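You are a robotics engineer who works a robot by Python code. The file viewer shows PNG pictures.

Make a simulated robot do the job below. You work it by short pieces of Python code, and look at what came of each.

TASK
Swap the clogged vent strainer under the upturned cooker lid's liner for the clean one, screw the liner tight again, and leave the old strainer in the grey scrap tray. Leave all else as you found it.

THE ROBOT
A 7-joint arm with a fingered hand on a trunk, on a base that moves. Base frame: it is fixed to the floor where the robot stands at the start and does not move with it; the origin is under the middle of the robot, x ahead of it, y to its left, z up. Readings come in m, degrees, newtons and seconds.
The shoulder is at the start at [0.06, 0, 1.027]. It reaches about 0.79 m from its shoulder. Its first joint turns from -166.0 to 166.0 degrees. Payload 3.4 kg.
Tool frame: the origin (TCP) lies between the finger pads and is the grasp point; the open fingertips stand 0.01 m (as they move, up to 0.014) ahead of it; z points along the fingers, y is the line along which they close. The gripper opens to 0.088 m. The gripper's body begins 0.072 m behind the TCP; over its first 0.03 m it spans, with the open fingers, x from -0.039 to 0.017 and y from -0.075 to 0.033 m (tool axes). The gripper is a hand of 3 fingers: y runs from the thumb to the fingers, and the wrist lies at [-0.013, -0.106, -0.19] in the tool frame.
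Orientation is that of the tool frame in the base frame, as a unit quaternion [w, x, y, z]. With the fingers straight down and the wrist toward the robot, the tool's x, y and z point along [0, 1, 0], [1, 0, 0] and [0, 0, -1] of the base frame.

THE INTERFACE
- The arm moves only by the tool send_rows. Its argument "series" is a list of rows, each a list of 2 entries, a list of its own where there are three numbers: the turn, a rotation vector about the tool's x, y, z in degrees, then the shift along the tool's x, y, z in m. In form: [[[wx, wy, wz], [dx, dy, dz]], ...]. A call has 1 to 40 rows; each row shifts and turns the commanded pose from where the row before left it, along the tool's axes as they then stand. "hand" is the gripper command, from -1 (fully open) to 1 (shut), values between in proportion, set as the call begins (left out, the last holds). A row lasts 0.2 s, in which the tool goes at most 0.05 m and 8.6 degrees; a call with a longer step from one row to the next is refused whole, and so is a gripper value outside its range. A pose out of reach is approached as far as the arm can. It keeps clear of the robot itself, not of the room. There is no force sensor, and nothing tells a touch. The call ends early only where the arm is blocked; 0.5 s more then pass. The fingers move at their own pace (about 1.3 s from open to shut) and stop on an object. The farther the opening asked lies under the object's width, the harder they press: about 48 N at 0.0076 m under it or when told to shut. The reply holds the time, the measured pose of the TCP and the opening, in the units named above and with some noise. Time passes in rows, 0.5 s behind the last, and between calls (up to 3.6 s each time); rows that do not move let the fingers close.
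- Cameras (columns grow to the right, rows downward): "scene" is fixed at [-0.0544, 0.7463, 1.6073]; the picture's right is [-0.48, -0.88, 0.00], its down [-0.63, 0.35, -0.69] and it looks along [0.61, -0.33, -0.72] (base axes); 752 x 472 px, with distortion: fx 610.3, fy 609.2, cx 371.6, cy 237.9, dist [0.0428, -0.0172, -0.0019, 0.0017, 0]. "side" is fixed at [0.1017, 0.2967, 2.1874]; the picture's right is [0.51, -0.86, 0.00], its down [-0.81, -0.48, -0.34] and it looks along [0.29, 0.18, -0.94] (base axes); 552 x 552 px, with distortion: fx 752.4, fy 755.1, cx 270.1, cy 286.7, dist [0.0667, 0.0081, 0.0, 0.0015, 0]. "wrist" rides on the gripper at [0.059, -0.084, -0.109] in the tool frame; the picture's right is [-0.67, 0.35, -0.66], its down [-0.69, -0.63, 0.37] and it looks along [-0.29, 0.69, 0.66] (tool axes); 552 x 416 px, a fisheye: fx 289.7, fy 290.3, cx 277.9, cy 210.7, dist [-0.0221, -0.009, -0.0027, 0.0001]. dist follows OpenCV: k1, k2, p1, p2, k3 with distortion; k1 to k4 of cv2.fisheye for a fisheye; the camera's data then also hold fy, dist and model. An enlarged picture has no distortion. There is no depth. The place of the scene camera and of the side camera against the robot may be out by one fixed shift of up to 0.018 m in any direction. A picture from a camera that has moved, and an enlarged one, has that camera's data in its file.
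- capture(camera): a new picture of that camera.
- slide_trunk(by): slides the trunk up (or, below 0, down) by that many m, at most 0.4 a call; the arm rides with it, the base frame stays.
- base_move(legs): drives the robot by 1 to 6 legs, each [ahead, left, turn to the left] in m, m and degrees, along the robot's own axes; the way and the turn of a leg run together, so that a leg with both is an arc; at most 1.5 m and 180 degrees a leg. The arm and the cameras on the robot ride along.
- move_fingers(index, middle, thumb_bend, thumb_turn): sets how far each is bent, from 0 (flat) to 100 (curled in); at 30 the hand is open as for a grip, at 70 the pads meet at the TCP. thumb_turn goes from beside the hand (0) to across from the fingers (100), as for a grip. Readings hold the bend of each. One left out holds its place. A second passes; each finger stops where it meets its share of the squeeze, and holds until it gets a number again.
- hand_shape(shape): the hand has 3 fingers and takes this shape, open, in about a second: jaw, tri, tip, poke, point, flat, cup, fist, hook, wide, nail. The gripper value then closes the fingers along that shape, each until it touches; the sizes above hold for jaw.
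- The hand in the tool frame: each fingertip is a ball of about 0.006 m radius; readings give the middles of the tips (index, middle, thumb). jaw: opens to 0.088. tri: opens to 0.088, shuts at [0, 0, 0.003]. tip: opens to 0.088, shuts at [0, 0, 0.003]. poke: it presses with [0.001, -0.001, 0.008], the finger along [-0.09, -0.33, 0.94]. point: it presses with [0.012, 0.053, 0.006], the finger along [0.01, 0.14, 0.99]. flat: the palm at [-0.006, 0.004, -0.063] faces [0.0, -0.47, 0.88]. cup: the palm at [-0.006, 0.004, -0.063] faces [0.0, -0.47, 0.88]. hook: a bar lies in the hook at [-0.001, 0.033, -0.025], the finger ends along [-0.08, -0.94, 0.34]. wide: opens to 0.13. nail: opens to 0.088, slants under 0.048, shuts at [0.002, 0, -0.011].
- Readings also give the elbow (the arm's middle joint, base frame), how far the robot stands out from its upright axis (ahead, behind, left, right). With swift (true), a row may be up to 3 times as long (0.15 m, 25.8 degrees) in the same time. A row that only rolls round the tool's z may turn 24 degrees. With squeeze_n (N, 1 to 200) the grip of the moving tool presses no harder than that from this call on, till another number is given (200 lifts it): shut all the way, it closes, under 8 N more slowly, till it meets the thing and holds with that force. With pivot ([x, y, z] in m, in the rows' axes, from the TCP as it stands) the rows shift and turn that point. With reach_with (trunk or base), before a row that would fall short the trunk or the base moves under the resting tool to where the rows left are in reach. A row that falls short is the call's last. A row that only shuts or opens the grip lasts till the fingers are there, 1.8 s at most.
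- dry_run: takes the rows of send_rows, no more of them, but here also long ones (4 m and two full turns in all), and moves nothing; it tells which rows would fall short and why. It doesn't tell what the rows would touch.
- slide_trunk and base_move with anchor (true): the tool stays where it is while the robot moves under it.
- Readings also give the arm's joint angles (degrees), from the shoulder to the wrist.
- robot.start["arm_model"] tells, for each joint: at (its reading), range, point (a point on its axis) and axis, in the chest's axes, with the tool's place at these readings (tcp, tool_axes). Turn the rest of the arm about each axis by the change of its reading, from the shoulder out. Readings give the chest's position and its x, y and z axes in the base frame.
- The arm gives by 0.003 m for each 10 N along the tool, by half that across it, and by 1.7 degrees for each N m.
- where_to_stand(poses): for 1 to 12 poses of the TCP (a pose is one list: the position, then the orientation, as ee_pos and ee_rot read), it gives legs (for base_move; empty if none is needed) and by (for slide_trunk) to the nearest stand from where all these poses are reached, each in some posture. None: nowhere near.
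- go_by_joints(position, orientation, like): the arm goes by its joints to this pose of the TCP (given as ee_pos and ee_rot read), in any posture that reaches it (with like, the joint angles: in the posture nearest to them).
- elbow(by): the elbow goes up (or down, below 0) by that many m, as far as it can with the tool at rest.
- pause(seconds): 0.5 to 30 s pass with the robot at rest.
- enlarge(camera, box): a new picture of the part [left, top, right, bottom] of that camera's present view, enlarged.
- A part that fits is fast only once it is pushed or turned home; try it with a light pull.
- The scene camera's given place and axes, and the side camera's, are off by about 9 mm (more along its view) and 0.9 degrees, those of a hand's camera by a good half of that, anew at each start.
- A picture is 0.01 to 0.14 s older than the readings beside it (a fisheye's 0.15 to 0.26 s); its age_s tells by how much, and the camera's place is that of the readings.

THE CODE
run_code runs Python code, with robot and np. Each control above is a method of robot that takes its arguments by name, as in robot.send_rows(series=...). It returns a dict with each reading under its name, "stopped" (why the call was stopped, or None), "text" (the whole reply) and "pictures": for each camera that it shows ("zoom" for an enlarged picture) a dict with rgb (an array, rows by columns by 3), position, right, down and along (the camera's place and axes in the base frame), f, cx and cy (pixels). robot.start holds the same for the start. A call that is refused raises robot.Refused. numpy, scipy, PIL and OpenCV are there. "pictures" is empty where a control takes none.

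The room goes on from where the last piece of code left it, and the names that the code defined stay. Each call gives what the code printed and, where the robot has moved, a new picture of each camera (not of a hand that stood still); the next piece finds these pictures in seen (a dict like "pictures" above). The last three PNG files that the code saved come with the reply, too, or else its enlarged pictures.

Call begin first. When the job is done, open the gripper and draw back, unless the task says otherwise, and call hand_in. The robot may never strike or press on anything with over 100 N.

Request:
begin()

```text
The code runs in /workdir/runs/start0.
time_s: 0.0
ee_pos: [0.4611, -0.0615, 1.0532]
ee_rot: [0.0, 0.707, 0.707, 0.0]
gripper_width: 0.0877
shape: jaw
bend: [30.0, 30.0, 30.0, 97.0]
fingertips: [[0.0046, 0.0486, 0.0021], [-0.0089, 0.0499, 0.003], [-0.0003, -0.0513, 0.0012]]
joint angles: [-0.8, -8.7, -13.6, 113.1, 9.3, 39.6, -18.6]
elbow: [0.0546, -0.0075, 1.2907]
trunk travel left (down, up): [-0.5, 0.09]
robot x, y, heading: [-0.0034, -0.0005, 0.2]
stands out: [0.525, 0.245, 0.241, 0.236]
chest position: [-0.0, 0.0009, 1.0256]
chest axes: [[1.0, 0.0, 0.0005], [0.0, 1.0, -0.0004], [-0.0005, 0.0004, 1.0]]
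at 0 s; pictures: scene, wrist, side
```

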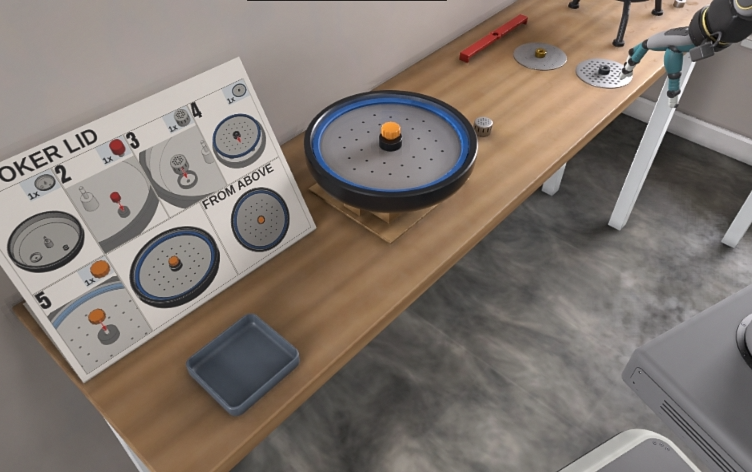

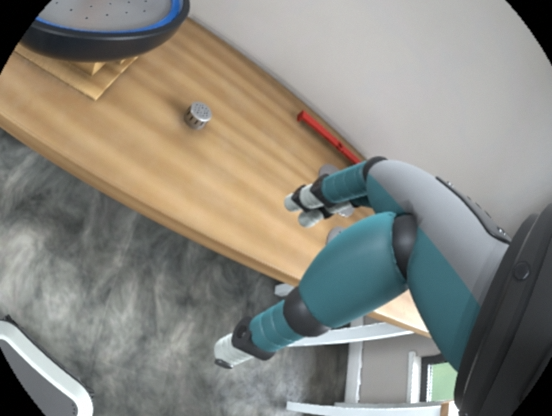

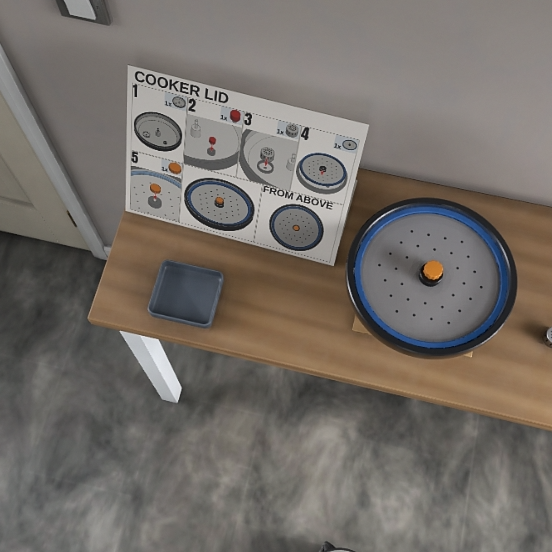

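```python
from PIL import Image
import json
print(robot.start.keys())
print(robot.start['arm_model'])
for k,v in robot.start['pictures'].items():
    print(k,{a:b for a,b in v.items() if a!='rgb'})
def Z(cam,box,name):
    r=robot.enlarge(camera=cam,box=box)
    p=r['pictures']['zoom']
    Image.fromarray(p['rgb']).save(name+'.png')
    return p
z1=Z('side',[120,60,375,270],'z1')
z2=Z('scene',[0,130,190,300],'z2')
z3=Z('scene',[130,60,320,230],'z3')
print({a:b for a,b in z1.items() if a!='rgb'}, z1['rgb'].shape)
```

```text
dict_keys(['stopped', 'text', 'time_s', 'ee_pos', 'ee_rot', 'gripper_width', 'shape', 'bend', 'fingertips', 'joint angles', 'elbow', 'trunk travel left (down, up)', 'robot x, y, heading', 'stands out', 'chest position', 'chest axes', 'pictures', 'arm_model'])
{'at': [-0.77, -8.72, -13.59, 113.09, 9.34, 39.58, -18.63], 'range': [[-164.0, 164.0], [-84.0, 118.0], [-147.0, 147.0], [2.0, 147.0], [-164.0, 164.0], [-115.0, 115.0], [-172.0, 172.0]], 'point': [[0.0605, -0.0004, -0.1532], [0.0605, -0.0005, 0.0003], [0.0487, -0.0007, 0.0775], [0.0542, -0.0087, 0.2627], [0.1564, -0.032, 0.2707], [0.3562, -0.075, 0.2174], [0.3983, -0.075, 0.1614]], 'axis': [[-0.0005, 0.0004, -1.0], [-0.0134, 0.9999, 0.0005], [-0.1511, -0.0025, 0.9885], [0.2193, 0.975, 0.036], [0.9459, -0.2035, -0.2527], [0.2552, 0.9475, 0.1924], [0.6014, 0.0003, -0.799]], 'slides': [False, False, False, False, False, False, False], 'tcp': [0.462, -0.0622, 0.0275], 'tool_axes': [[0.0, 1.0, 0.0003], [1.0, 0.0, -0.0005], [-0.0005, 0.0003, -1.0]]}
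scene {'position': array([-0.0544,  0.7463,  1.6073]), 'right': array([-0.4792, -0.8777,  0.    ]), 'down': array([-0.6335,  0.3458, -0.6921]), 'along': array([ 0.6075, -0.3317, -0.7218]), 'f': 610.3, 'cx': 371.6, 'cy': 237.9, 'fy': 609.2, 'dist': array([ 0.0428, -0.0172, -0.0019,  0.0017,  0.    ]), 'model': 'radial', 'age_s': 0.055}
wrist {'position': array([ 0.3768, -0.0017,  1.1647]), 'right': array([ 0.3487, -0.6686,  0.6568]), 'down': array([-0.6285, -0.6867, -0.3654]), 'along': array([ 0.6953, -0.2853, -0.6596]), 'f': 289.7, 'cx': 277.9, 'cy': 210.7, 'fy': 290.3, 'dist': array([-0.0221, -0.009 , -0.0027,  0.0001]), 'model': 'fisheye', 'age_s': 0.214}
side {'position': array([0.1017, 0.2967, 2.1874]), 'right': array([ 0.5147, -0.8574,  0.    ]), 'down': array([-0.8057, -0.4836, -0.3421]), 'along': array([ 0.2933,  0.1761, -0.9397]), 'f': 752.4, 'cx': 270.1, 'cy': 286.7, 'fy': 755.1, 'dist': array([0.0667, 0.0081, 0.    , 0.0015, 0.    ]), 'model': 'radial', 'age_s': 0.061}
{'position': array([0.1017, 0.2967, 2.1874]), 'right': array([ 0.5147, -0.8574,  0.    ]), 'down': array([-0.8057, -0.4836, -0.3421]), 'along': array([ 0.2933,  0.1761, -0.9397]), 'f': 1631.4, 'cx': 324.8, 'cy': 537.4, 'age_s': 0.061} (552, 552, 3)
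at 0 s; pictures: z1.png, z2.png, z3.png
```

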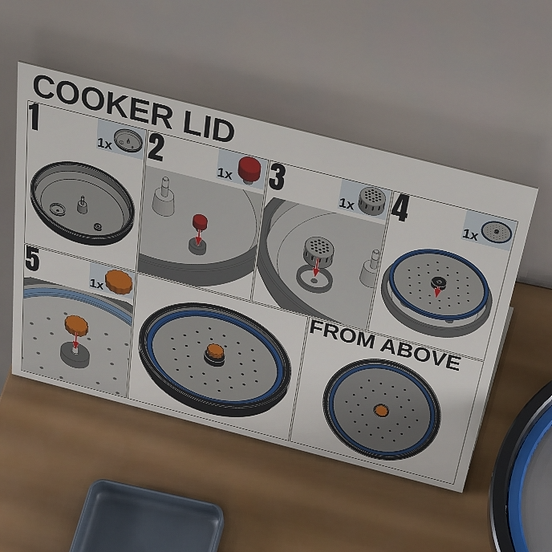

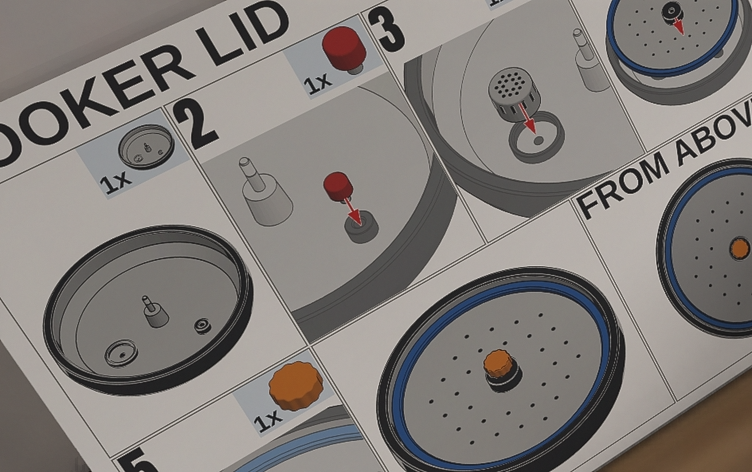

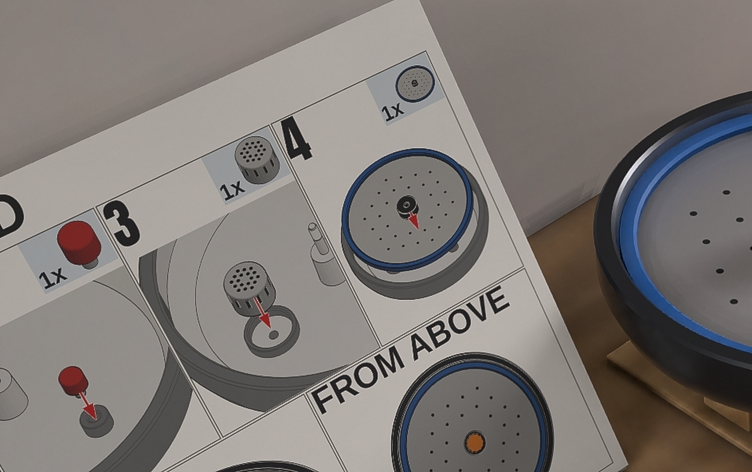

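```python
z1=Z('scene',[295,80,505,245],'z1')
z2=Z('scene',[345,105,435,165],'z2')
z3=Z('scene',[440,0,700,150],'z3')
```

```text
at 0 s; pictures: z1.png, z2.png, z3.png
```

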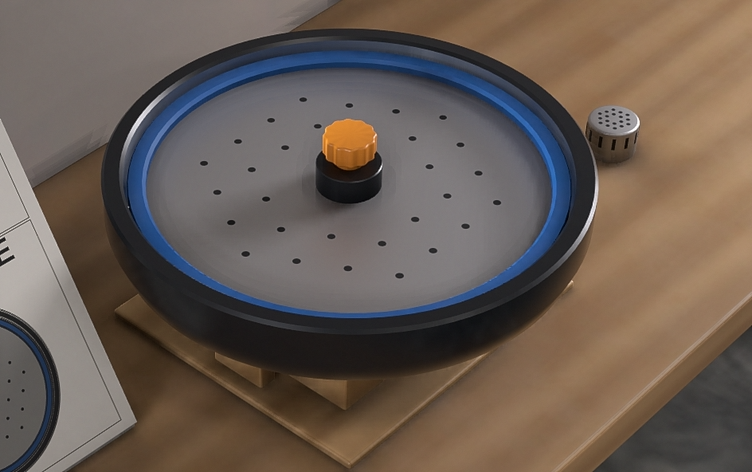

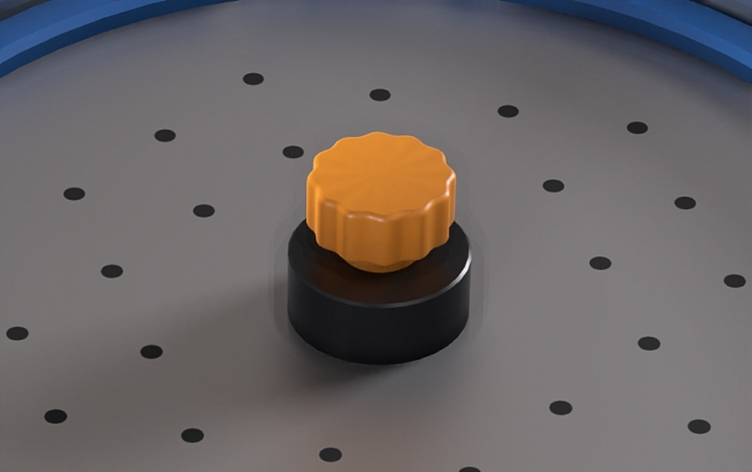

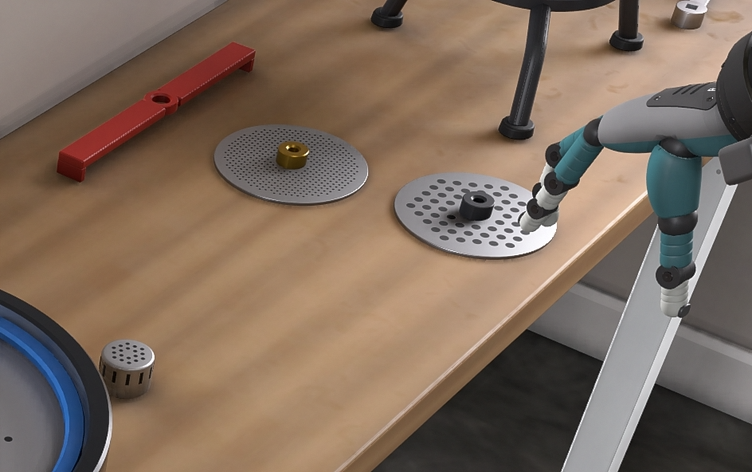

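```python
z4=Z('side',[340,185,552,397],'z1')
z5=Z('side',[386,226,478,318],'z2')
z6=Z('scene',[30,230,230,380],'z3')
```

```text
at 0 s; pictures: z1.png, z2.png, z3.png
```

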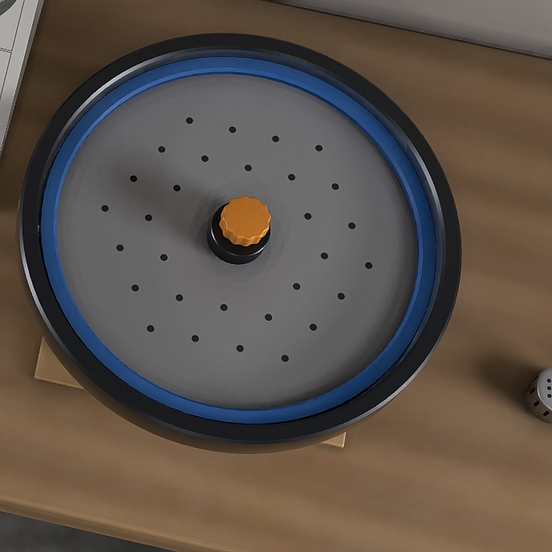

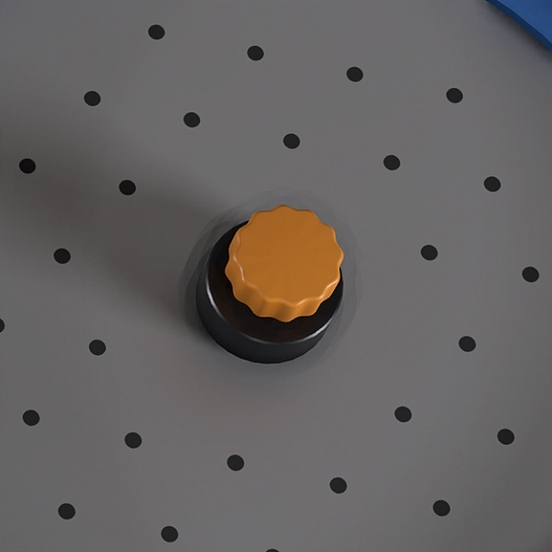

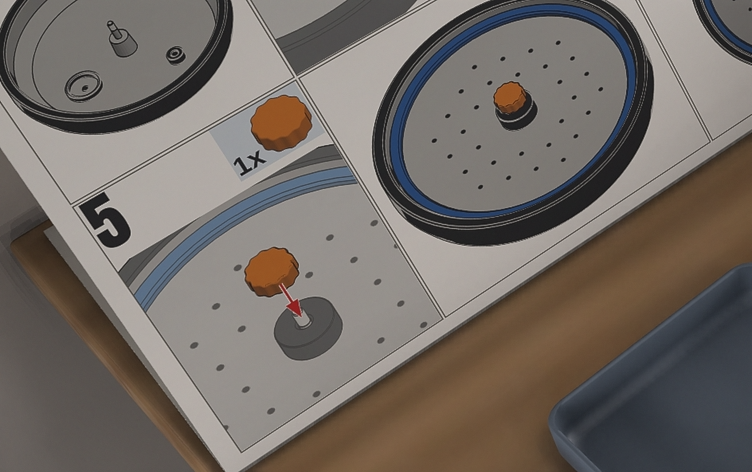

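```python
import cv2
from scipy.spatial.transform import Rotation as R
def ray(p,u,v):
    fx=p['f']; fy=p.get('fy',fx)
    K=np.array([[fx,0,p['cx']],[0,fy,p['cy']],[0,0,1.]])
    pt=np.array([[[u,v]]],float)
    if 'dist' in p and p.get('model')=='fisheye':
        n=cv2.fisheye.undistortPoints(pt,K,np.array(p['dist'],float))[0,0]
    elif 'dist' in p and p['dist'] is not None:
        n=cv2.undistortPoints(pt,K,np.array(p['dist'],float))[0,0]
    else:
        n=np.array([(u-p['cx'])/fx,(v-p['cy'])/fy])
    d=n[0]*np.array(p['right'])+n[1]*np.array(p['down'])+np.array(p['along'])
    return np.array(p['position'],float),d/np.linalg.norm(d)
def proj(p,X):
    X=np.atleast_2d(np.array(X,float))-np.array(p['position'])
    c=np.stack([X@np.array(p['right']),X@np.array(p['down']),X@np.array(p['along'])],1)
    fx=p['f']; fy=p.get('fy',fx)
    K=np.array([[fx,0,p['cx']],[0,fy,p['cy']],[0,0,1.]])
    if 'dist' in p and p.get('model')=='fisheye':
        o,_=cv2.fisheye.projectPoints(c[None],np.zeros(3),np.zeros(3),K,np.array(p['dist'],float)); return o[0]
    D=np.array(p['dist'],float) if 'dist' in p else np.zeros(5)
    o,_=cv2.projectPoints(c,np.zeros(3),np.zeros(3),K,D); return o[:,0]
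def tri(*rs):
    A=np.zeros((3,3));b=np.zeros(3)
    for o,d in rs:
        M=np.eye(3)-np.outer(d,d);A+=M;b+=M@o
    X=np.linalg.solve(A,b)
    return X,[float(np.linalg.norm(np.cross(X-o,d))) for o,d in rs]
def onz(p,u,v,z):
    o,d=ray(p,u,v); return o+d*(z-o[2])/d[2]
np.set_printoptions(precision=4,suppress=True)
S0=robot.start['pictures']
print('nut top',tri(ray(z2,381,172),ray(z5,287,257)))
print('hole',tri(ray(z2,253,78),ray(z5,455,96)), tri(ray(z2,380,95),ray(z5,492,184)),tri(ray(z2,330,455),ray(z5,97,347)))
print('tray', tri(ray(S0['scene'],250,313),ray(S0['side'],225,272)), tri(ray(S0['scene'],300,355),ray(S0['side'],212,327)), tri(ray(S0['scene'],232,412),ray(S0['side'],148,314)))
print('board',tri(ray(z1,350,466),ray(z4,35,378)))
print('strainer top',tri(ray(z1,613,119),ray(S0['wrist'],200,111)))
```

```text
nut top (array([0.6538, 0.3088, 0.9986]), [0.014204094215940995, 0.01420409421594092])
hole (array([0.742 , 0.2902, 0.9619]), [0.014988684669968508, 0.014988684669968451]) (array([0.7222, 0.2682, 0.9621]), [0.01477501167163463, 0.01477501167163451]) (array([0.6165, 0.3426, 0.9624]), [0.013307390296955749, 0.013307390296955863])
tray (array([0.4982, 0.6366, 0.8818]), [0.010384398090904048, 0.010384398090903942]) (array([0.3978, 0.6009, 0.8786]), [0.011361995478358628, 0.011361995478358651]) (array([0.3565, 0.7126, 0.8869]), [0.011480237520818502, 0.011480237520818672])
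board (array([0.5276, 0.3796, 0.8714]), [0.012415264338484534, 0.012415264338484456])
strainer top (array([0.724 , 0.0644, 0.877 ]), [0.009498477862772612, 0.0094984778627726])
at 0 s; pictures: none, as the robot has not moved
```

```python
def ortho(p,z,x0,x1,y0,y1,res=0.002,grid=0.1):
    xs=np.arange(x1,x0,-res); ys=np.arange(y1,y0,-res)
    Y,X=np.meshgrid(ys,xs)
    P=np.stack([X.ravel(),Y.ravel(),np.full(X.size,z)],1)
    uv=proj(p,P).reshape(X.shape+(2,)).astype(np.float32)
    im=cv2.remap(p['rgb'],uv[...,0],uv[...,1],cv2.INTER_LINEAR)
    if grid:
        for x in np.arange(np.ceil(x0/grid)*grid,x1,grid):
            r=int(round((x1-x)/res)); cv2.line(im,(0,r),(im.shape[1],r),(0,255,0),1); cv2.putText(im,'%.2f'%x,(2,r-2),0,0.4,(255,255,0))
        for y in np.arange(np.ceil(y0/grid)*grid,y1,grid):
            c=int(round((y1-y)/res)); cv2.line(im,(c,0),(c,im.shape[0]),(0,255,0),1); cv2.putText(im,'%.2f'%y,(c+2,12),0,0.4,(255,255,0))
    return im
Image.fromarray(ortho(S0['scene'],0.86,0.1,1.2,-0.6,1.0)).save('o1.png')
Image.fromarray(ortho(S0['side'],0.86,0.1,1.2,-0.6,1.0)).save('o2.png')
Image.fromarray(ortho(S0['wrist'],0.86,0.1,1.2,-0.6,1.0)).save('o3.png')
```

```text
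at 0 s; pictures: o1.png, o2.png, o3.png
```

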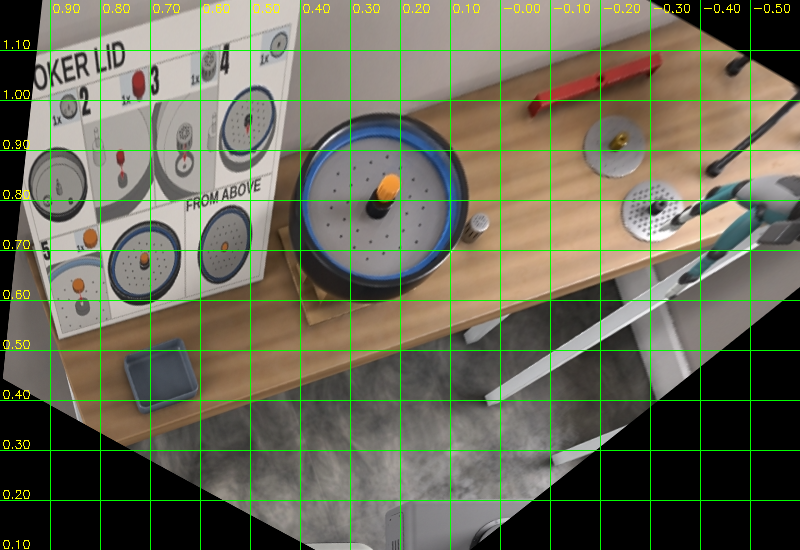

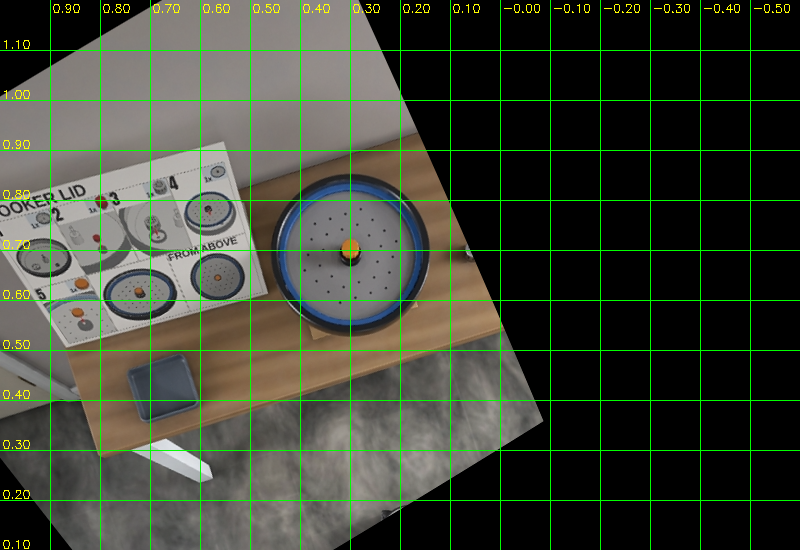

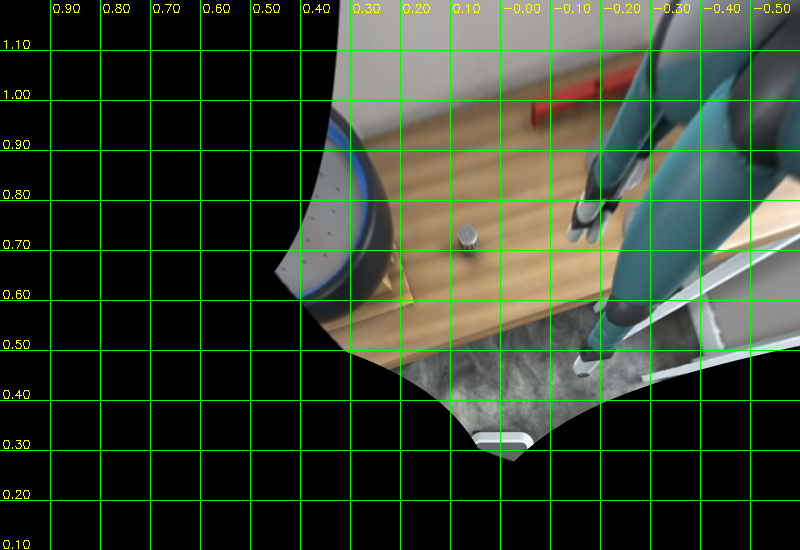

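```python
def q2R(q): return R.from_quat([q[1],q[2],q[3],q[0]])
def R2q(r):
    q=r.as_quat(); return [float(q[3]),float(q[0]),float(q[1]),float(q[2])]
last=robot.start
LOG=[]
def upd(r):
    global last
    last=r; LOG.append({k:v for k,v in r.items() if k not in('pictures','text')})
    if r.get('stopped'): print('STOPPED:',r['stopped'])
    return r
def cur(): return np.array(last['ee_pos'],float), q2R(last['ee_rot'])
def Rdown(yaw):
    # yaw: heading of tool y (thumb -> fingers) in the base frame
    a=np.radians(yaw); y=np.array([np.cos(a),np.sin(a),0]); z=np.array([0,0,-1.]); return R.from_matrix(np.stack([np.cross(y,z),y,z],1))
def yaw_of(r):
    y=r.apply([0,1,0]); return np.degrees(np.arctan2(y[1],y[0]))
def mkrows(p0,r0,p1,r1,step=0.03,astep=7,n=None):
    p1=np.array(p1,float); w=(r0.inv()*r1).as_rotvec()
    if n is None: n=max(1,int(np.ceil(np.linalg.norm(p1-p0)/step)),int(np.ceil(np.degrees(np.linalg.norm(w))/astep)))
    rows=[]; r=r0
    for i in range(n):
        rows.append([[float(x) for x in np.degrees(w/n)],[float(x) for x in r.inv().apply((p1-p0)/n)]])
        r=r*R.from_rotvec(w/n)
    return rows
def st():
    p,r=cur(); z=r.apply([0,0,1])
    print('t %.1f'%last['time_s'],'p',p,'yaw %.1f'%yaw_of(r),'z',z,'w',last['gripper_width'],'bend',last['bend'],'J',last['joint angles'])
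def go(p1,r1=None,step=0.03,astep=7,quiet=False,**kw):
    p0,r0=cur()
    if r1 is None: r1=r0
    elif not isinstance(r1,R): r1=Rdown(r1)
    rows=mkrows(p0,r0,p1,r1,step,astep)
    for i in range(0,len(rows),40):
        r=upd(robot.send_rows(series=rows[i:i+40],**kw))
        if r.get('stopped'): break
    if not quiet: st()
    return r
r=go([0.44,-0.03,1.16],0)
print(r['text'])
r=upd(robot.base_move(legs=[[0,0,17.5],[0.10,0.10,0]]))
print(r['text'])
```

```text
t 1.9 p [ 0.4411 -0.0292  1.1623] yaw 0.0 z [ 0.0014 -0.0014 -1.    ] w 0.0878 bend [30.0, 30.0, 30.0, 97.0] J [-1.1, -13.8, -8.0, 98.2, 2.9, 58.7, -8.0]
time_s: 1.9
ee_pos: [0.4411, -0.0292, 1.1623]
ee_rot: [0.001, 0.707, 0.707, 0.0]
gripper_width: 0.0878
shape: jaw
bend: [30.0, 30.0, 30.0, 97.0]
fingertips: [[0.0046, 0.0486, 0.0021], [-0.0089, 0.0499, 0.003], [-0.0003, -0.0513, 0.0012]]
joint angles: [-1.1, -13.8, -8.0, 98.2, 2.9, 58.7, -8.0]
elbow: [0.0314, -0.0046, 1.2853]
joints allow a turn about the tool's z of: [100.0, -90.0]
trunk travel left (down, up): [-0.5, 0.09]
robot x, y, heading: [-0.0034, -0.0005, 0.2]
stands out: [0.504, 0.245, 0.241, 0.236]
chest position: [-0.0001, 0.0009, 1.0256]
chest axes: [[1.0, 0.0, 0.0005], [0.0, 1.0, -0.0005], [-0.0005, 0.0005, 1.0]]
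time_s: 4.5
ee_pos: [0.4945, 0.2286, 1.1615]
ee_rot: [0.001, 0.59, 0.807, 0.0]
gripper_width: 0.0878
shape: jaw
bend: [30.0, 30.0, 30.0, 97.0]
fingertips: [[0.0046, 0.0486, 0.0021], [-0.0089, 0.0499, 0.003], [-0.0003, -0.0513, 0.0012]]
joint angles: [-1.1, -13.7, -8.1, 98.2, 3.0, 58.7, -8.1]
elbow: [0.0971, 0.1283, 1.2903]
trunk travel left (down, up): [-0.5, 0.09]
robot x, y, heading: [0.0655, 0.1207, 17.7]
stands out: [0.504, 0.264, 0.277, 0.265]
chest position: [0.0648, 0.1251, 1.0277]
chest axes: [[0.9529, 0.3034, 0.0005], [-0.3034, 0.9529, -0.0007], [-0.0006, 0.0005, 1.0]]
at 5 s; pictures: scene, wrist, side
```

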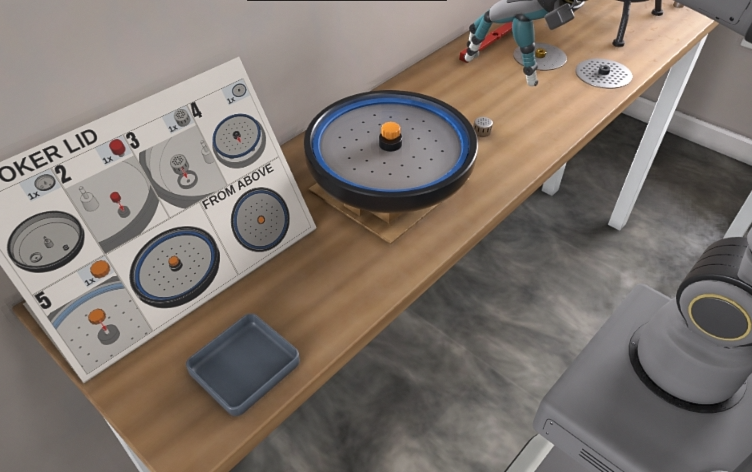

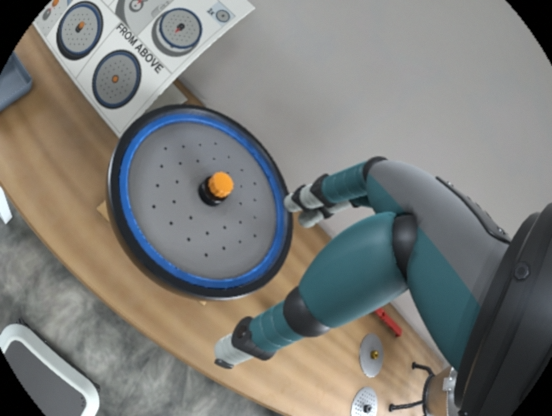

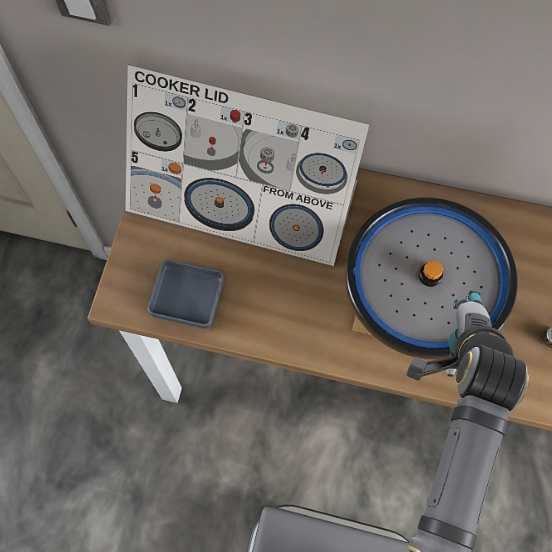

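```python
def dry(p1,r1,p0=None,r0=None):
    if p0 is None: p0,r0=cur()
    if not isinstance(r1,R): r1=Rdown(r1)
    return robot.dry_run(series=mkrows(p0,r0,p1,r1,0.05,8))['text']
for yaw in [17.5,-30,-70,60,100]:
    print(yaw,dry([0.655,0.31,0.99],yaw))
print('tray',dry([0.42,0.67,0.89],60))
print('park',dry([0.73,-0.10,0.88],-15))
```

```text
17.5 every row is in reach
fingertips at the last pose, as now bent (base frame): [[0.699, 0.33, 0.988], [0.704, 0.317, 0.987], [0.606, 0.296, 0.989]]
-30 every row is in reach
fingertips at the last pose, as now bent (base frame): [[0.699, 0.291, 0.988], [0.693, 0.278, 0.987], [0.61, 0.336, 0.989]]
-70 every row is in reach
fingertips at the last pose, as now bent (base frame): [[0.675, 0.266, 0.988], [0.663, 0.261, 0.987], [0.637, 0.358, 0.989]]
60 every row is in reach
fingertips at the last pose, as now bent (base frame): [[0.674, 0.356, 0.988], [0.687, 0.35, 0.987], [0.629, 0.267, 0.989]]
100 would fall short: row 11 (row 11: the arm is stretched; short by 0.012 m and 4.0 degrees; the last pose is in reach with the trunk moved by 0.05 m; with reach_with the robot looks for a place from which the rows are in reach)
fingertips at the last pose, as now bent (base frame): [[0.64, 0.358, 0.988], [0.654, 0.362, 0.987], [0.662, 0.262, 0.989]]
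tray every row is in reach
fingertips at the last pose, as now bent (base frame): [[0.439, 0.716, 0.889], [0.451, 0.71, 0.888], [0.394, 0.627, 0.89]]
park every row is in reach
fingertips at the last pose, as now bent (base frame): [[0.777, -0.107, 0.878], [0.774, -0.121, 0.877], [0.68, -0.086, 0.879]]
at 5 s; pictures: scene, wrist, side
```

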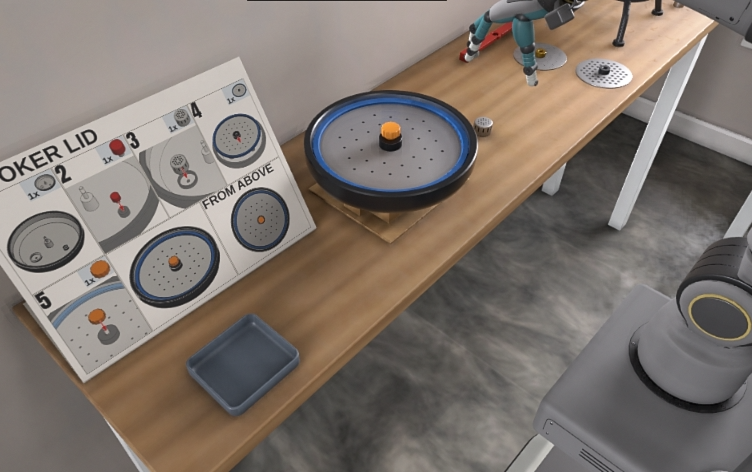

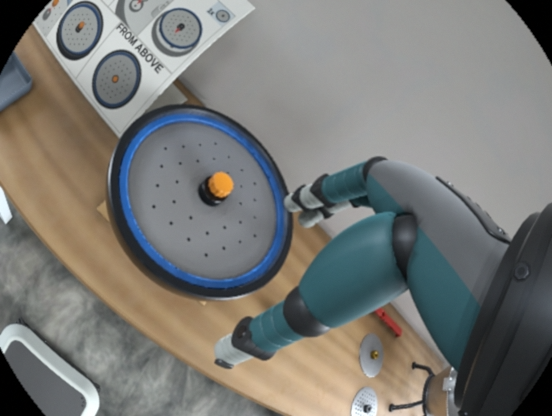

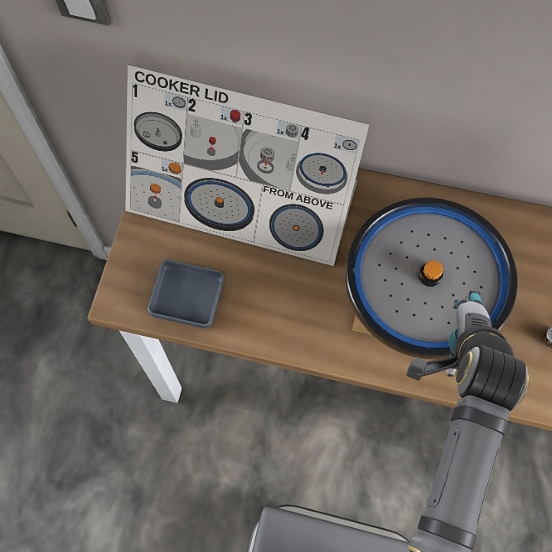

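```python
r=upd(robot.base_move(legs=[[0.07,0,0]])); st()
r=upd(robot.slide_trunk(by=0.04)); st()
VIEWS=[]
def snap(cams=('wrist',),wait=0.6):
    if wait: upd(robot.pause(seconds=wait))
    out={}
    for c in cams:
        r=robot.capture(camera=c); out[c]=r['pictures'][c]
    out['p'],out['r']=cur(); out['read']=LOG[-1]
    return out
r=robot.capture(camera='wrist'); print(r.keys()); print(r['text'])
for pos,yaw in [([0.60,0.29,1.10],17.5),([0.655,0.31,1.07],-40),([0.655,0.31,1.07],17.5),([0.655,0.31,1.07],75)]:
    go(pos,yaw)
    v=snap(('wrist','scene','side')); VIEWS.append(v)
Image.fromarray(np.vstack([np.hstack([VIEWS[0]['wrist']['rgb'],VIEWS[1]['wrist']['rgb']]),np.hstack([VIEWS[2]['wrist']['rgb'],VIEWS[3]['wrist']['rgb']])])).save('m.png')
```

```text
t 5.8 p [0.5588 0.2485 1.1614] yaw 17.6 z [-0.0012 -0.0016 -1.    ] w 0.0878 bend [30.0, 30.0, 30.0, 97.0] J [-1.1, -13.7, -8.1, 98.2, 3.0, 58.7, -8.1]
t 6.8 p [0.5603 0.2494 1.2001] yaw 17.6 z [-0.0012 -0.0016 -1.    ] w 0.0878 bend [30.0, 30.0, 30.0, 97.0] J [-1.0, -13.7, -8.1, 98.2, 3.0, 58.7, -8.2]
dict_keys(['stopped', 'text', 'taken', 'pictures'])
taken
t 8.3 p [0.6007 0.2916 1.1015] yaw 17.6 z [-0.0012 -0.0016 -1.    ] w 0.0878 bend [30.0, 30.0, 30.0, 97.0] J [-2.5, -3.8, -5.0, 106.9, 1.9, 40.0, -3.7]
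t 11.2 p [0.6547 0.3097 1.0692] yaw -40.2 z [-0.0035  0.0028 -1.    ] w 0.0878 bend [30.0, 30.0, 30.0, 97.0] J [-11.7, 19.3, -1.3, 84.2, -37.0, 66.1, 80.5]
t 15.0 p [0.6536 0.3079 1.0709] yaw 17.0 z [ 0.0028  0.0004 -1.    ] w 0.0878 bend [30.0, 30.0, 30.0, 97.0] J [9.4, 8.9, 7.9, 97.9, -0.5, 36.1, -1.1]
t 17.8 p [0.6583 0.3101 1.0705] yaw 75.1 z [ 0.004  -0.0005 -1.    ] w 0.0878 bend [30.0, 30.0, 30.0, 97.0] J [26.9, 26.5, 20.2, 75.7, 27.5, 66.2, -75.8]
at 18 s; pictures: scene, wrist, side, m.png
```

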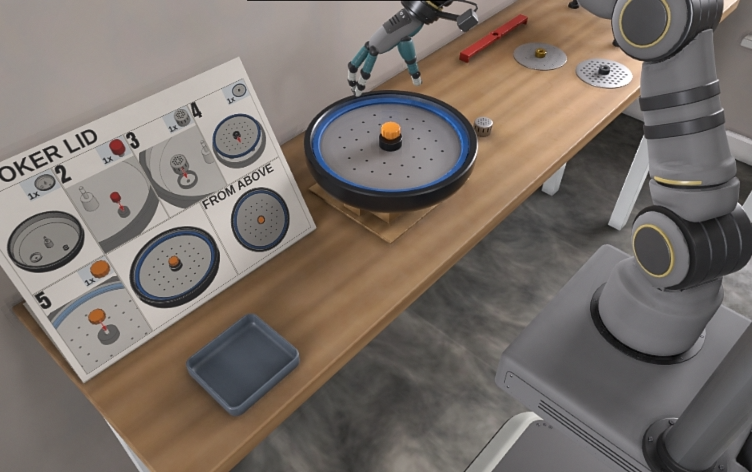

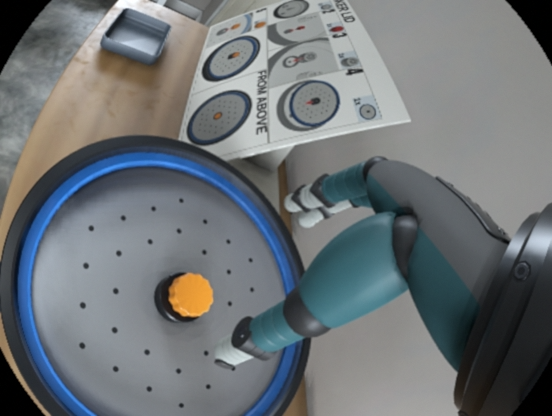

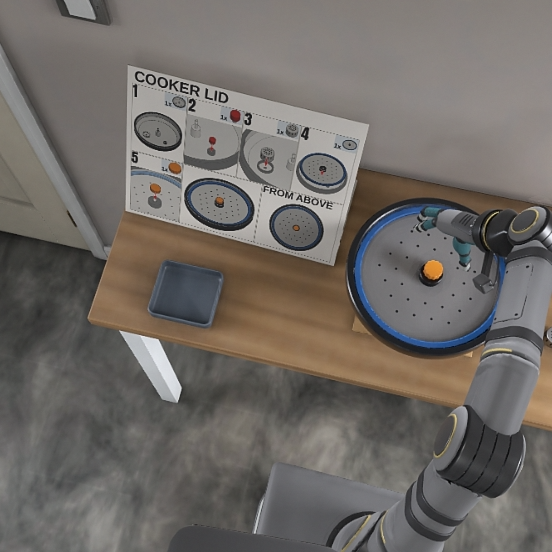

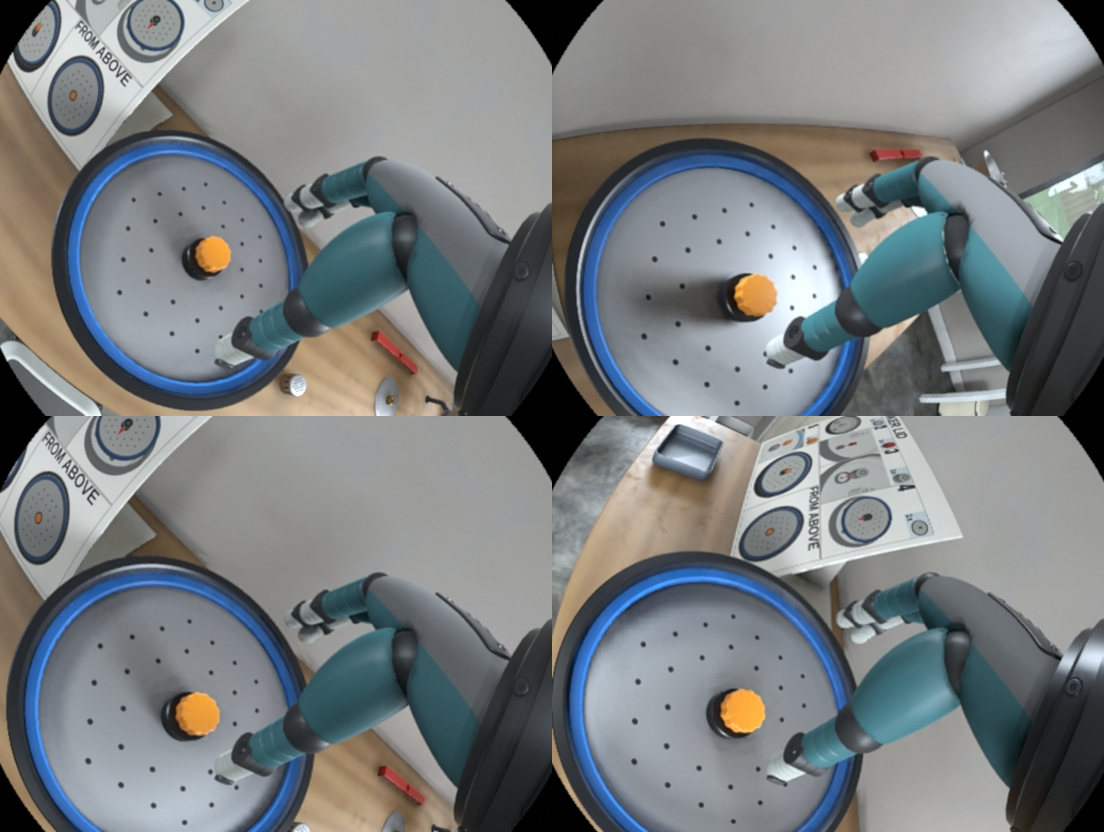

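```python
for v in VIEWS: print(v['p'],'%.2f'%yaw_of(v['r']),v['r'].apply([0,0,1]), v['r'].inv().apply(v['wrist']['position']-v['p']))
for i in range(6):
    upd(robot.pause(seconds=0.5)); p,r=cur(); print(p,last['ee_rot'],last['robot x, y, heading'],last['chest position'])
    w=robot.capture(camera='wrist')['pictures']['wrist']; print('   ',w['position'],w['along'])
def dots(im,smin=1.2,smax=4,thr=14):
    g=cv2.cvtColor(im,cv2.COLOR_RGB2GRAY).astype(np.float32)
    k=int(smax*4)|1
    bg=cv2.morphologyEx(g,cv2.MORPH_CLOSE,cv2.getStructuringElement(cv2.MORPH_ELLIPSE,(k,k)))
    d=bg-g
    m=(d>np.maximum(thr,0.22*bg)).astype(np.uint8)
    n,lab,stt,cen=cv2.connectedComponentsWithStats(m)
    out=[]
    for i in range(1,n):
        a=stt[i,4]; w,h=stt[i,2],stt[i,3]
        if a<2 or w>k or h>k or max(w,h)>3*min(w,h): continue
        mm=cv2.dilate((lab==i).astype(np.uint8),np.ones((3,3)))>0
        ys,xs=np.nonzero(mm); ww=d[mm]
        out.append([(xs*ww).sum()/ww.sum(),(ys*ww).sum()/ww.sum()])
    return np.array(out)
D=dots(z4['rgb'],smax=4)
P=np.array([onz(z4,u,v,0.962) for u,v in D])
c=np.array([0.648,0.317])
m=np.linalg.norm(P[:,:2]-c,axis=1)<0.095
print(P[m], m.sum(), P[m].mean(0))
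```

```text
[0.6007 0.2915 1.1018] 17.57 [ 0.0016 -0.0012 -1.    ] [ 0.059  -0.0831 -0.1094]
[0.6547 0.3097 1.0693] -39.95 [ 0.  0. -1.] [ 0.0579 -0.0826 -0.1119]
[0.654  0.3079 1.0707] 16.99 [ 0.0028  0.0004 -1.    ] [ 0.0589 -0.0831 -0.1098]
[0.658  0.3103 1.0704] 75.07 [ 0.002  -0.0003 -1.    ] [ 0.0605 -0.0844 -0.1093]
[0.658  0.3103 1.0705] [0.001, 0.131, 0.991, 0.0] [0.1288, 0.1418, 18.0] [0.132, 0.1466, 1.0658]
    [0.5775 0.2445 1.1796] [ 0.4555  0.5996 -0.658 ]
[0.658  0.3103 1.0704] [0.001, 0.131, 0.991, 0.0] [0.1288, 0.1418, 18.0] [0.132, 0.1466, 1.0658]
    [0.5775 0.2445 1.1796] [ 0.4555  0.5996 -0.658 ]
[0.658  0.3103 1.0704] [0.001, 0.131, 0.991, 0.0] [0.1288, 0.1418, 18.0] [0.132, 0.1466, 1.0658]
    [0.5775 0.2444 1.1796] [ 0.4555  0.5996 -0.658 ]
[0.658  0.3103 1.0705] [0.001, 0.131, 0.991, 0.0] [0.1288, 0.1418, 18.0] [0.132, 0.1466, 1.0658]
    [0.5775 0.2444 1.1796] [ 0.4555  0.5996 -0.658 ]
[0.658  0.3103 1.0705] [0.001, 0.131, 0.991, 0.0] [0.1288, 0.1418, 18.0] [0.132, 0.1466, 1.0658]
    [0.5775 0.2445 1.1796] [ 0.4555  0.5996 -0.658 ]
[0.658  0.3103 1.0705] [0.001, 0.131, 0.991, 0.0] [0.1288, 0.1418, 18.0] [0.132, 0.1466, 1.0658]
    [0.5775 0.2444 1.1796] [ 0.4555  0.5996 -0.658 ]
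[[0.7031 0.3647 0.962 ]
 [0.7121 0.3366 0.962 ]
 [0.7211 0.3084 0.962 ]
 [0.73   0.2803 0.962 ]
 [0.6745 0.371  0.962 ]
 [0.6835 0.3429 0.962 ]
 [0.6925 0.3148 0.962 ]
 [0.6457 0.3774 0.962 ]
 [0.7014 0.2866 0.962 ]
 [0.7104 0.2585 0.962 ]
 [0.6547 0.3492 0.962 ]
 [0.6742 0.3034 0.962 ]
 [0.6681 0.3124 0.962 ]
 [0.6169 0.3837 0.962 ]
 [0.6558 0.3212 0.962 ]
 [0.6816 0.2648 0.962 ]
 [0.6259 0.3555 0.962 ]
 [0.6906 0.2366 0.962 ]
 [0.6604 0.2849 0.962 ]
 [0.6567 0.2845 0.962 ]
 [0.6422 0.3042 0.962 ]
 [0.6411 0.2988 0.962 ]
 [0.5971 0.3618 0.962 ]
 [0.6618 0.243  0.962 ]
 [0.6061 0.3337 0.962 ]
 [0.633  0.2492 0.962 ]
 [0.5773 0.34   0.962 ]
 [0.5863 0.3118 0.962 ]
 [0.5953 0.2837 0.962 ]
 [0.6042 0.2555 0.962 ]
 [0.5576 0.3182 0.962 ]
 [0.5666 0.29   0.962 ]
 [0.5755 0.2618 0.962 ]] 33 [0.6486 0.3088 0.962 ]
at 21 s; pictures: scene, wrist, side
```

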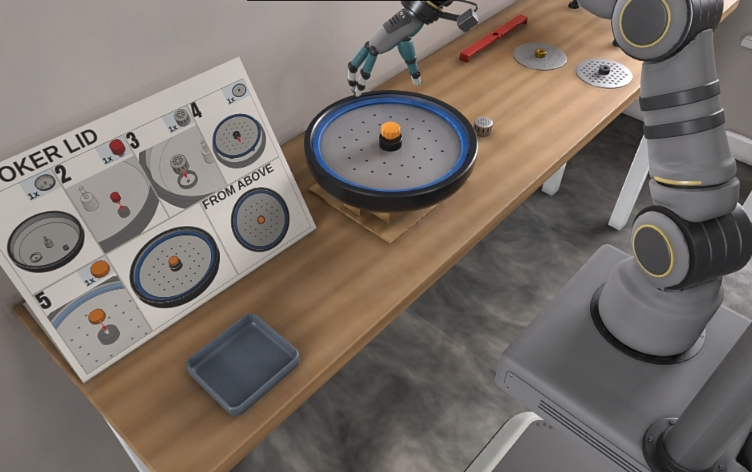

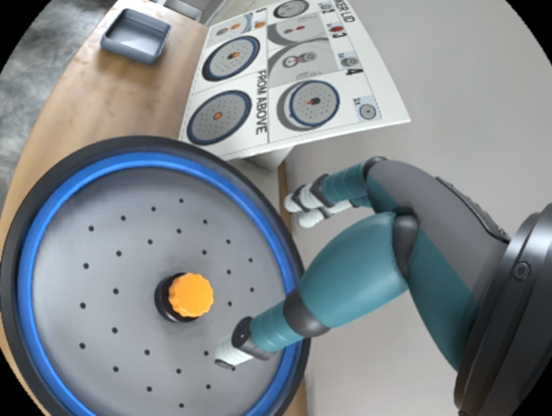

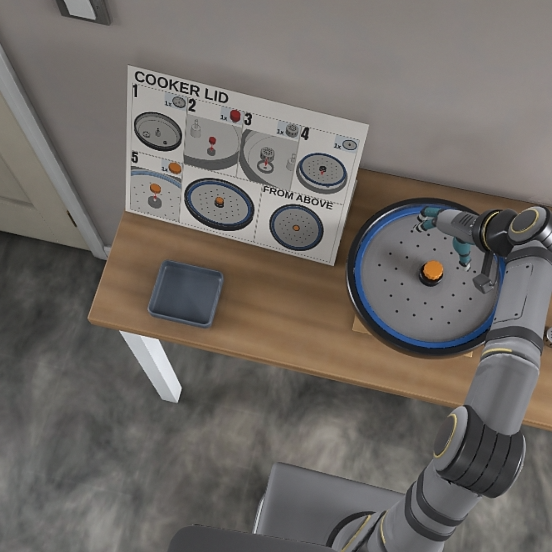

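```python
def tilt(yaw,ax,ay):
    return Rdown(yaw)*R.from_rotvec(np.radians([ax,ay,0]))
for pos,rr in [([0.63,0.29,1.13],tilt(50,-20,0)),([0.60,0.30,1.09],tilt(17.5,-25,15)),([0.64,0.33,1.13],tilt(-20,-10,-15)),([0.63,0.33,1.06],tilt(-65,0,0)),([0.65,0.31,1.035],tilt(0,0,0))]:
    go(pos,rr)
    v=snap(('wrist','scene','side')); VIEWS.append(v)
from scipy.optimize import least_squares
ij=np.array([(i+0.5*j,j*np.sqrt(3)/2) for i in range(-4,5) for j in range(-4,5) if 1.5<np.hypot(i+0.5*j,j*np.sqrt(3)/2)<3.05])
print(len(ij))
def grid(g):
    # x,y,z,yaw,pitch,rx,ry
    Rg=R.from_rotvec([g[5],g[6],0])*R.from_rotvec([0,0,g[3]])
    return Rg.apply(np.c_[ij*g[4],np.zeros(len(ij))])+g[:3]
def corr(p,c):
    A=np.stack([p['right'],p['down'],p['along']],1)
    U,_,Vt=np.linalg.svd(A); A=U@Vt
    q=dict(p); q['position']=np.array(p['position'])+A@c[:3]
    A=A@R.from_rotvec(c[3:6]).as_matrix()
    q['right'],q['down'],q['along']=A.T
    return q
g0=np.array([0.648,0.310,0.955,np.radians(17.6),0.03,0,0])
def match(p,g,tol):
    D=dots(p['rgb'],smax=3); U=proj(p,grid(g))
    best=None
    for dx in range(-tol,tol+1,2):
        for dy in range(-tol,tol+1,2):
            d=np.linalg.norm(U[:,None]+[dx,dy]-D[None],axis=2); s=np.exp(-(d.min(1)/4)**2).sum()
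            if best is None or s>best[0]: best=(s,d,dx,dy)
    d=best[1]; k=d.min(1)<(6 if tol>2 else 2.5)
    return np.nonzero(k)[0],D[d.argmin(1)[k]],best[2:]
M=[match(v['wrist'],g0,12) for v in VIEWS]
print([(len(m[0]),m[2]) for m in M])
def res(x):
    out=[]
    for v,m in zip(VIEWS,M):
        out.append((proj(corr(v['wrist'],x[7:13]),grid(x[:7])[m[0]])-m[1]).ravel())
    return np.concatenate(out)
x=np.r_[g0,np.zeros(6)]
for it in range(2):
    s=least_squares(res,x,loss='soft_l1',x_scale=0.01); x=s.x
    M=[match(corr(v['wrist'],x[7:13]),x[:7],0) for v in VIEWS]
    print(x,np.sqrt(np.mean(res(x)**2)),[len(m[0]) for m in M])
for v,m in zip(VIEWS,M):
    e=proj(corr(v['wrist'],x[7:13]),grid(x[:7])[m[0]])-m[1]; print(e.mean(0),e.std(0))
```

```text
t 23.0 p [0.6279 0.2905 1.1282] yaw 50.1 z [ 0.2163  0.2671 -0.9391] w 0.0878 bend [30.0, 30.0, 30.0, 97.0] J [39.4, 0.6, 20.5, 105.9, 60.2, 49.2, -83.2]
t 25.1 p [0.6008 0.2994 1.0911] yaw 13.9 z [ 0.3265  0.3628 -0.8728] w 0.0878 bend [30.0, 30.0, 30.0, 97.0] J [34.7, -14.5, 21.9, 131.7, 93.6, 23.8, -83.7]
t 28.4 p [0.6383 0.3306 1.1317] yaw -18.6 z [ 0.0724 -0.2994 -0.9514] w 0.0878 bend [30.0, 30.0, 30.0, 97.0] J [107.4, -55.2, 81.3, 83.2, 25.9, 61.6, 20.4]
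t 30.9 p [0.6306 0.3276 1.0597] yaw -65.0 z [ 0.0009 -0.0039 -1.    ] w 0.0878 bend [30.0, 30.0, 30.0, 97.0] J [119.8, -66.1, 84.4, 74.6, 34.7, 84.5, 63.2]
t 33.9 p [0.65   0.3096 1.0355] yaw -0.3 z [-0.0014 -0.0042 -1.    ] w 0.0878 bend [30.0, 30.0, 30.0, 97.0] J [113.4, -34.4, 98.4, 102.5, 40.8, 38.4, -9.0]
30
[(5, (6, 10)), (5, (-4, -4)), (4, (10, 12)), (4, (10, 0)), (7, (-6, 8)), (6, (-4, -2)), (5, (4, 6)), (3, (0, 2)), (3, (4, 10))]
Traceback (most recent call last):
  File "code10", line 42, in <module>
    print(x,np.sqrt(np.mean(res(x)**2)),[len(m[0]) for m in M])
                            ~~~^^^
  File "code10", line 36, in res
    out.append((proj(corr(v['wrist'],x[7:13]),grid(x[:7])[m[0]])-m[1]).ravel())
                ~~~~^^^^^^^^^^^^^^^^^^^^^^^^^^^^^^^^^^^^^^^^^^^^
  File "code4", line 22, in proj
    o,_=cv2.fisheye.projectPoints(c[None],np.zeros(3),np.zeros(3),K,np.array(p['dist'],float)); return o[0]
                                                                                                       ~^^^
TypeError: 'NoneType' object is not subscriptable
at 34 s; pictures: scene, wrist, side
```

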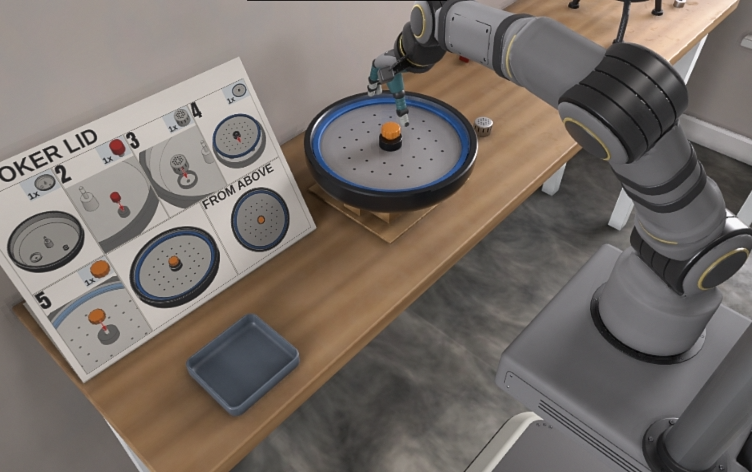

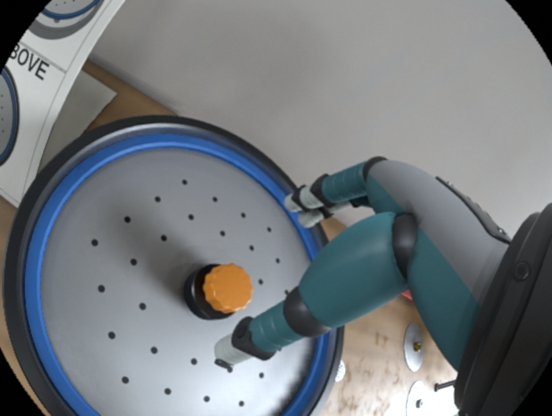

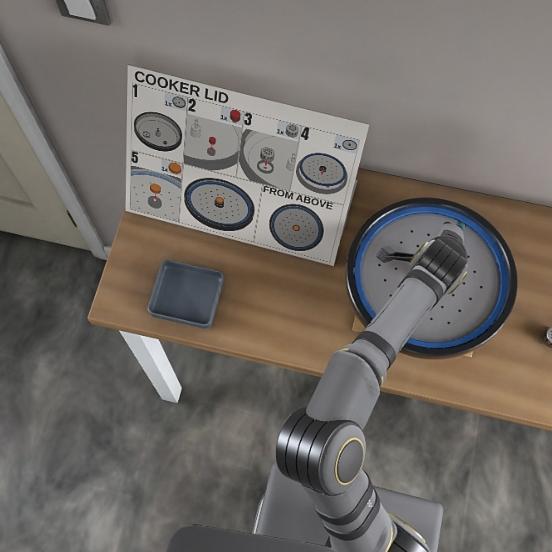

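```python
g0=np.array([0.648,0.310,0.955,np.radians(47.8),0.03,0,0])
M=[match(v['wrist'],g0,14) for v in VIEWS]
print([(len(m[0]),m[2]) for m in M])
x=np.r_[g0,np.zeros(6)]
for it in range(2):
    s=least_squares(res,x,loss='soft_l1',x_scale=0.01); x=s.x
    M=[match(corr(v['wrist'],x[7:13]),x[:7],0) for v in VIEWS]
    print(x,np.sqrt(np.mean(res(x)**2)),[len(m[0]) for m in M])
for v,m in zip(VIEWS,M):
    e=proj(corr(v['wrist'],x[7:13]),grid(x[:7])[m[0]])-m[1]; print(e.mean(0),e.std(0))
```

```text
[(29, (4, 2)), (27, (6, -4)), (28, (6, 4)), (26, (2, 6)), (28, (4, 4)), (26, (6, 2)), (30, (6, -2)), (28, (4, -6)), (26, (8, 2))]
[ 0.6509  0.3043  0.952   0.8317  0.0305 -0.0035  0.0013 -0.0025 -0.004
 -0.0014 -0.0178  0.0043 -0.0032] 0.34064809181216243 [29, 27, 27, 26, 28, 25, 30, 28, 26]
[ 0.6508  0.3043  0.9519  0.8316  0.0305 -0.0035  0.0014 -0.0025 -0.004
 -0.0014 -0.0179  0.0041 -0.0029] 0.340648754348405 [29, 27, 27, 26, 28, 25, 30, 28, 26]
[ 0.1681 -0.0562] [0.106  0.1896]
[-0.4496  0.048 ] [0.1111 0.1585]
[ 0.134  -0.4265] [0.1451 0.2099]
[-0.2354  0.3488] [0.1377 0.1089]
[-0.2476 -0.3444] [0.0788 0.0772]
[0.643  0.0403] [0.2609 0.2866]
[0.03   0.2689] [0.1853 0.2117]
[0.1558 0.0627] [0.1229 0.1389]
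[-0.1465 -0.0036] [0.387  0.4572]
at 34 s; pictures: none, as the robot has not moved
```

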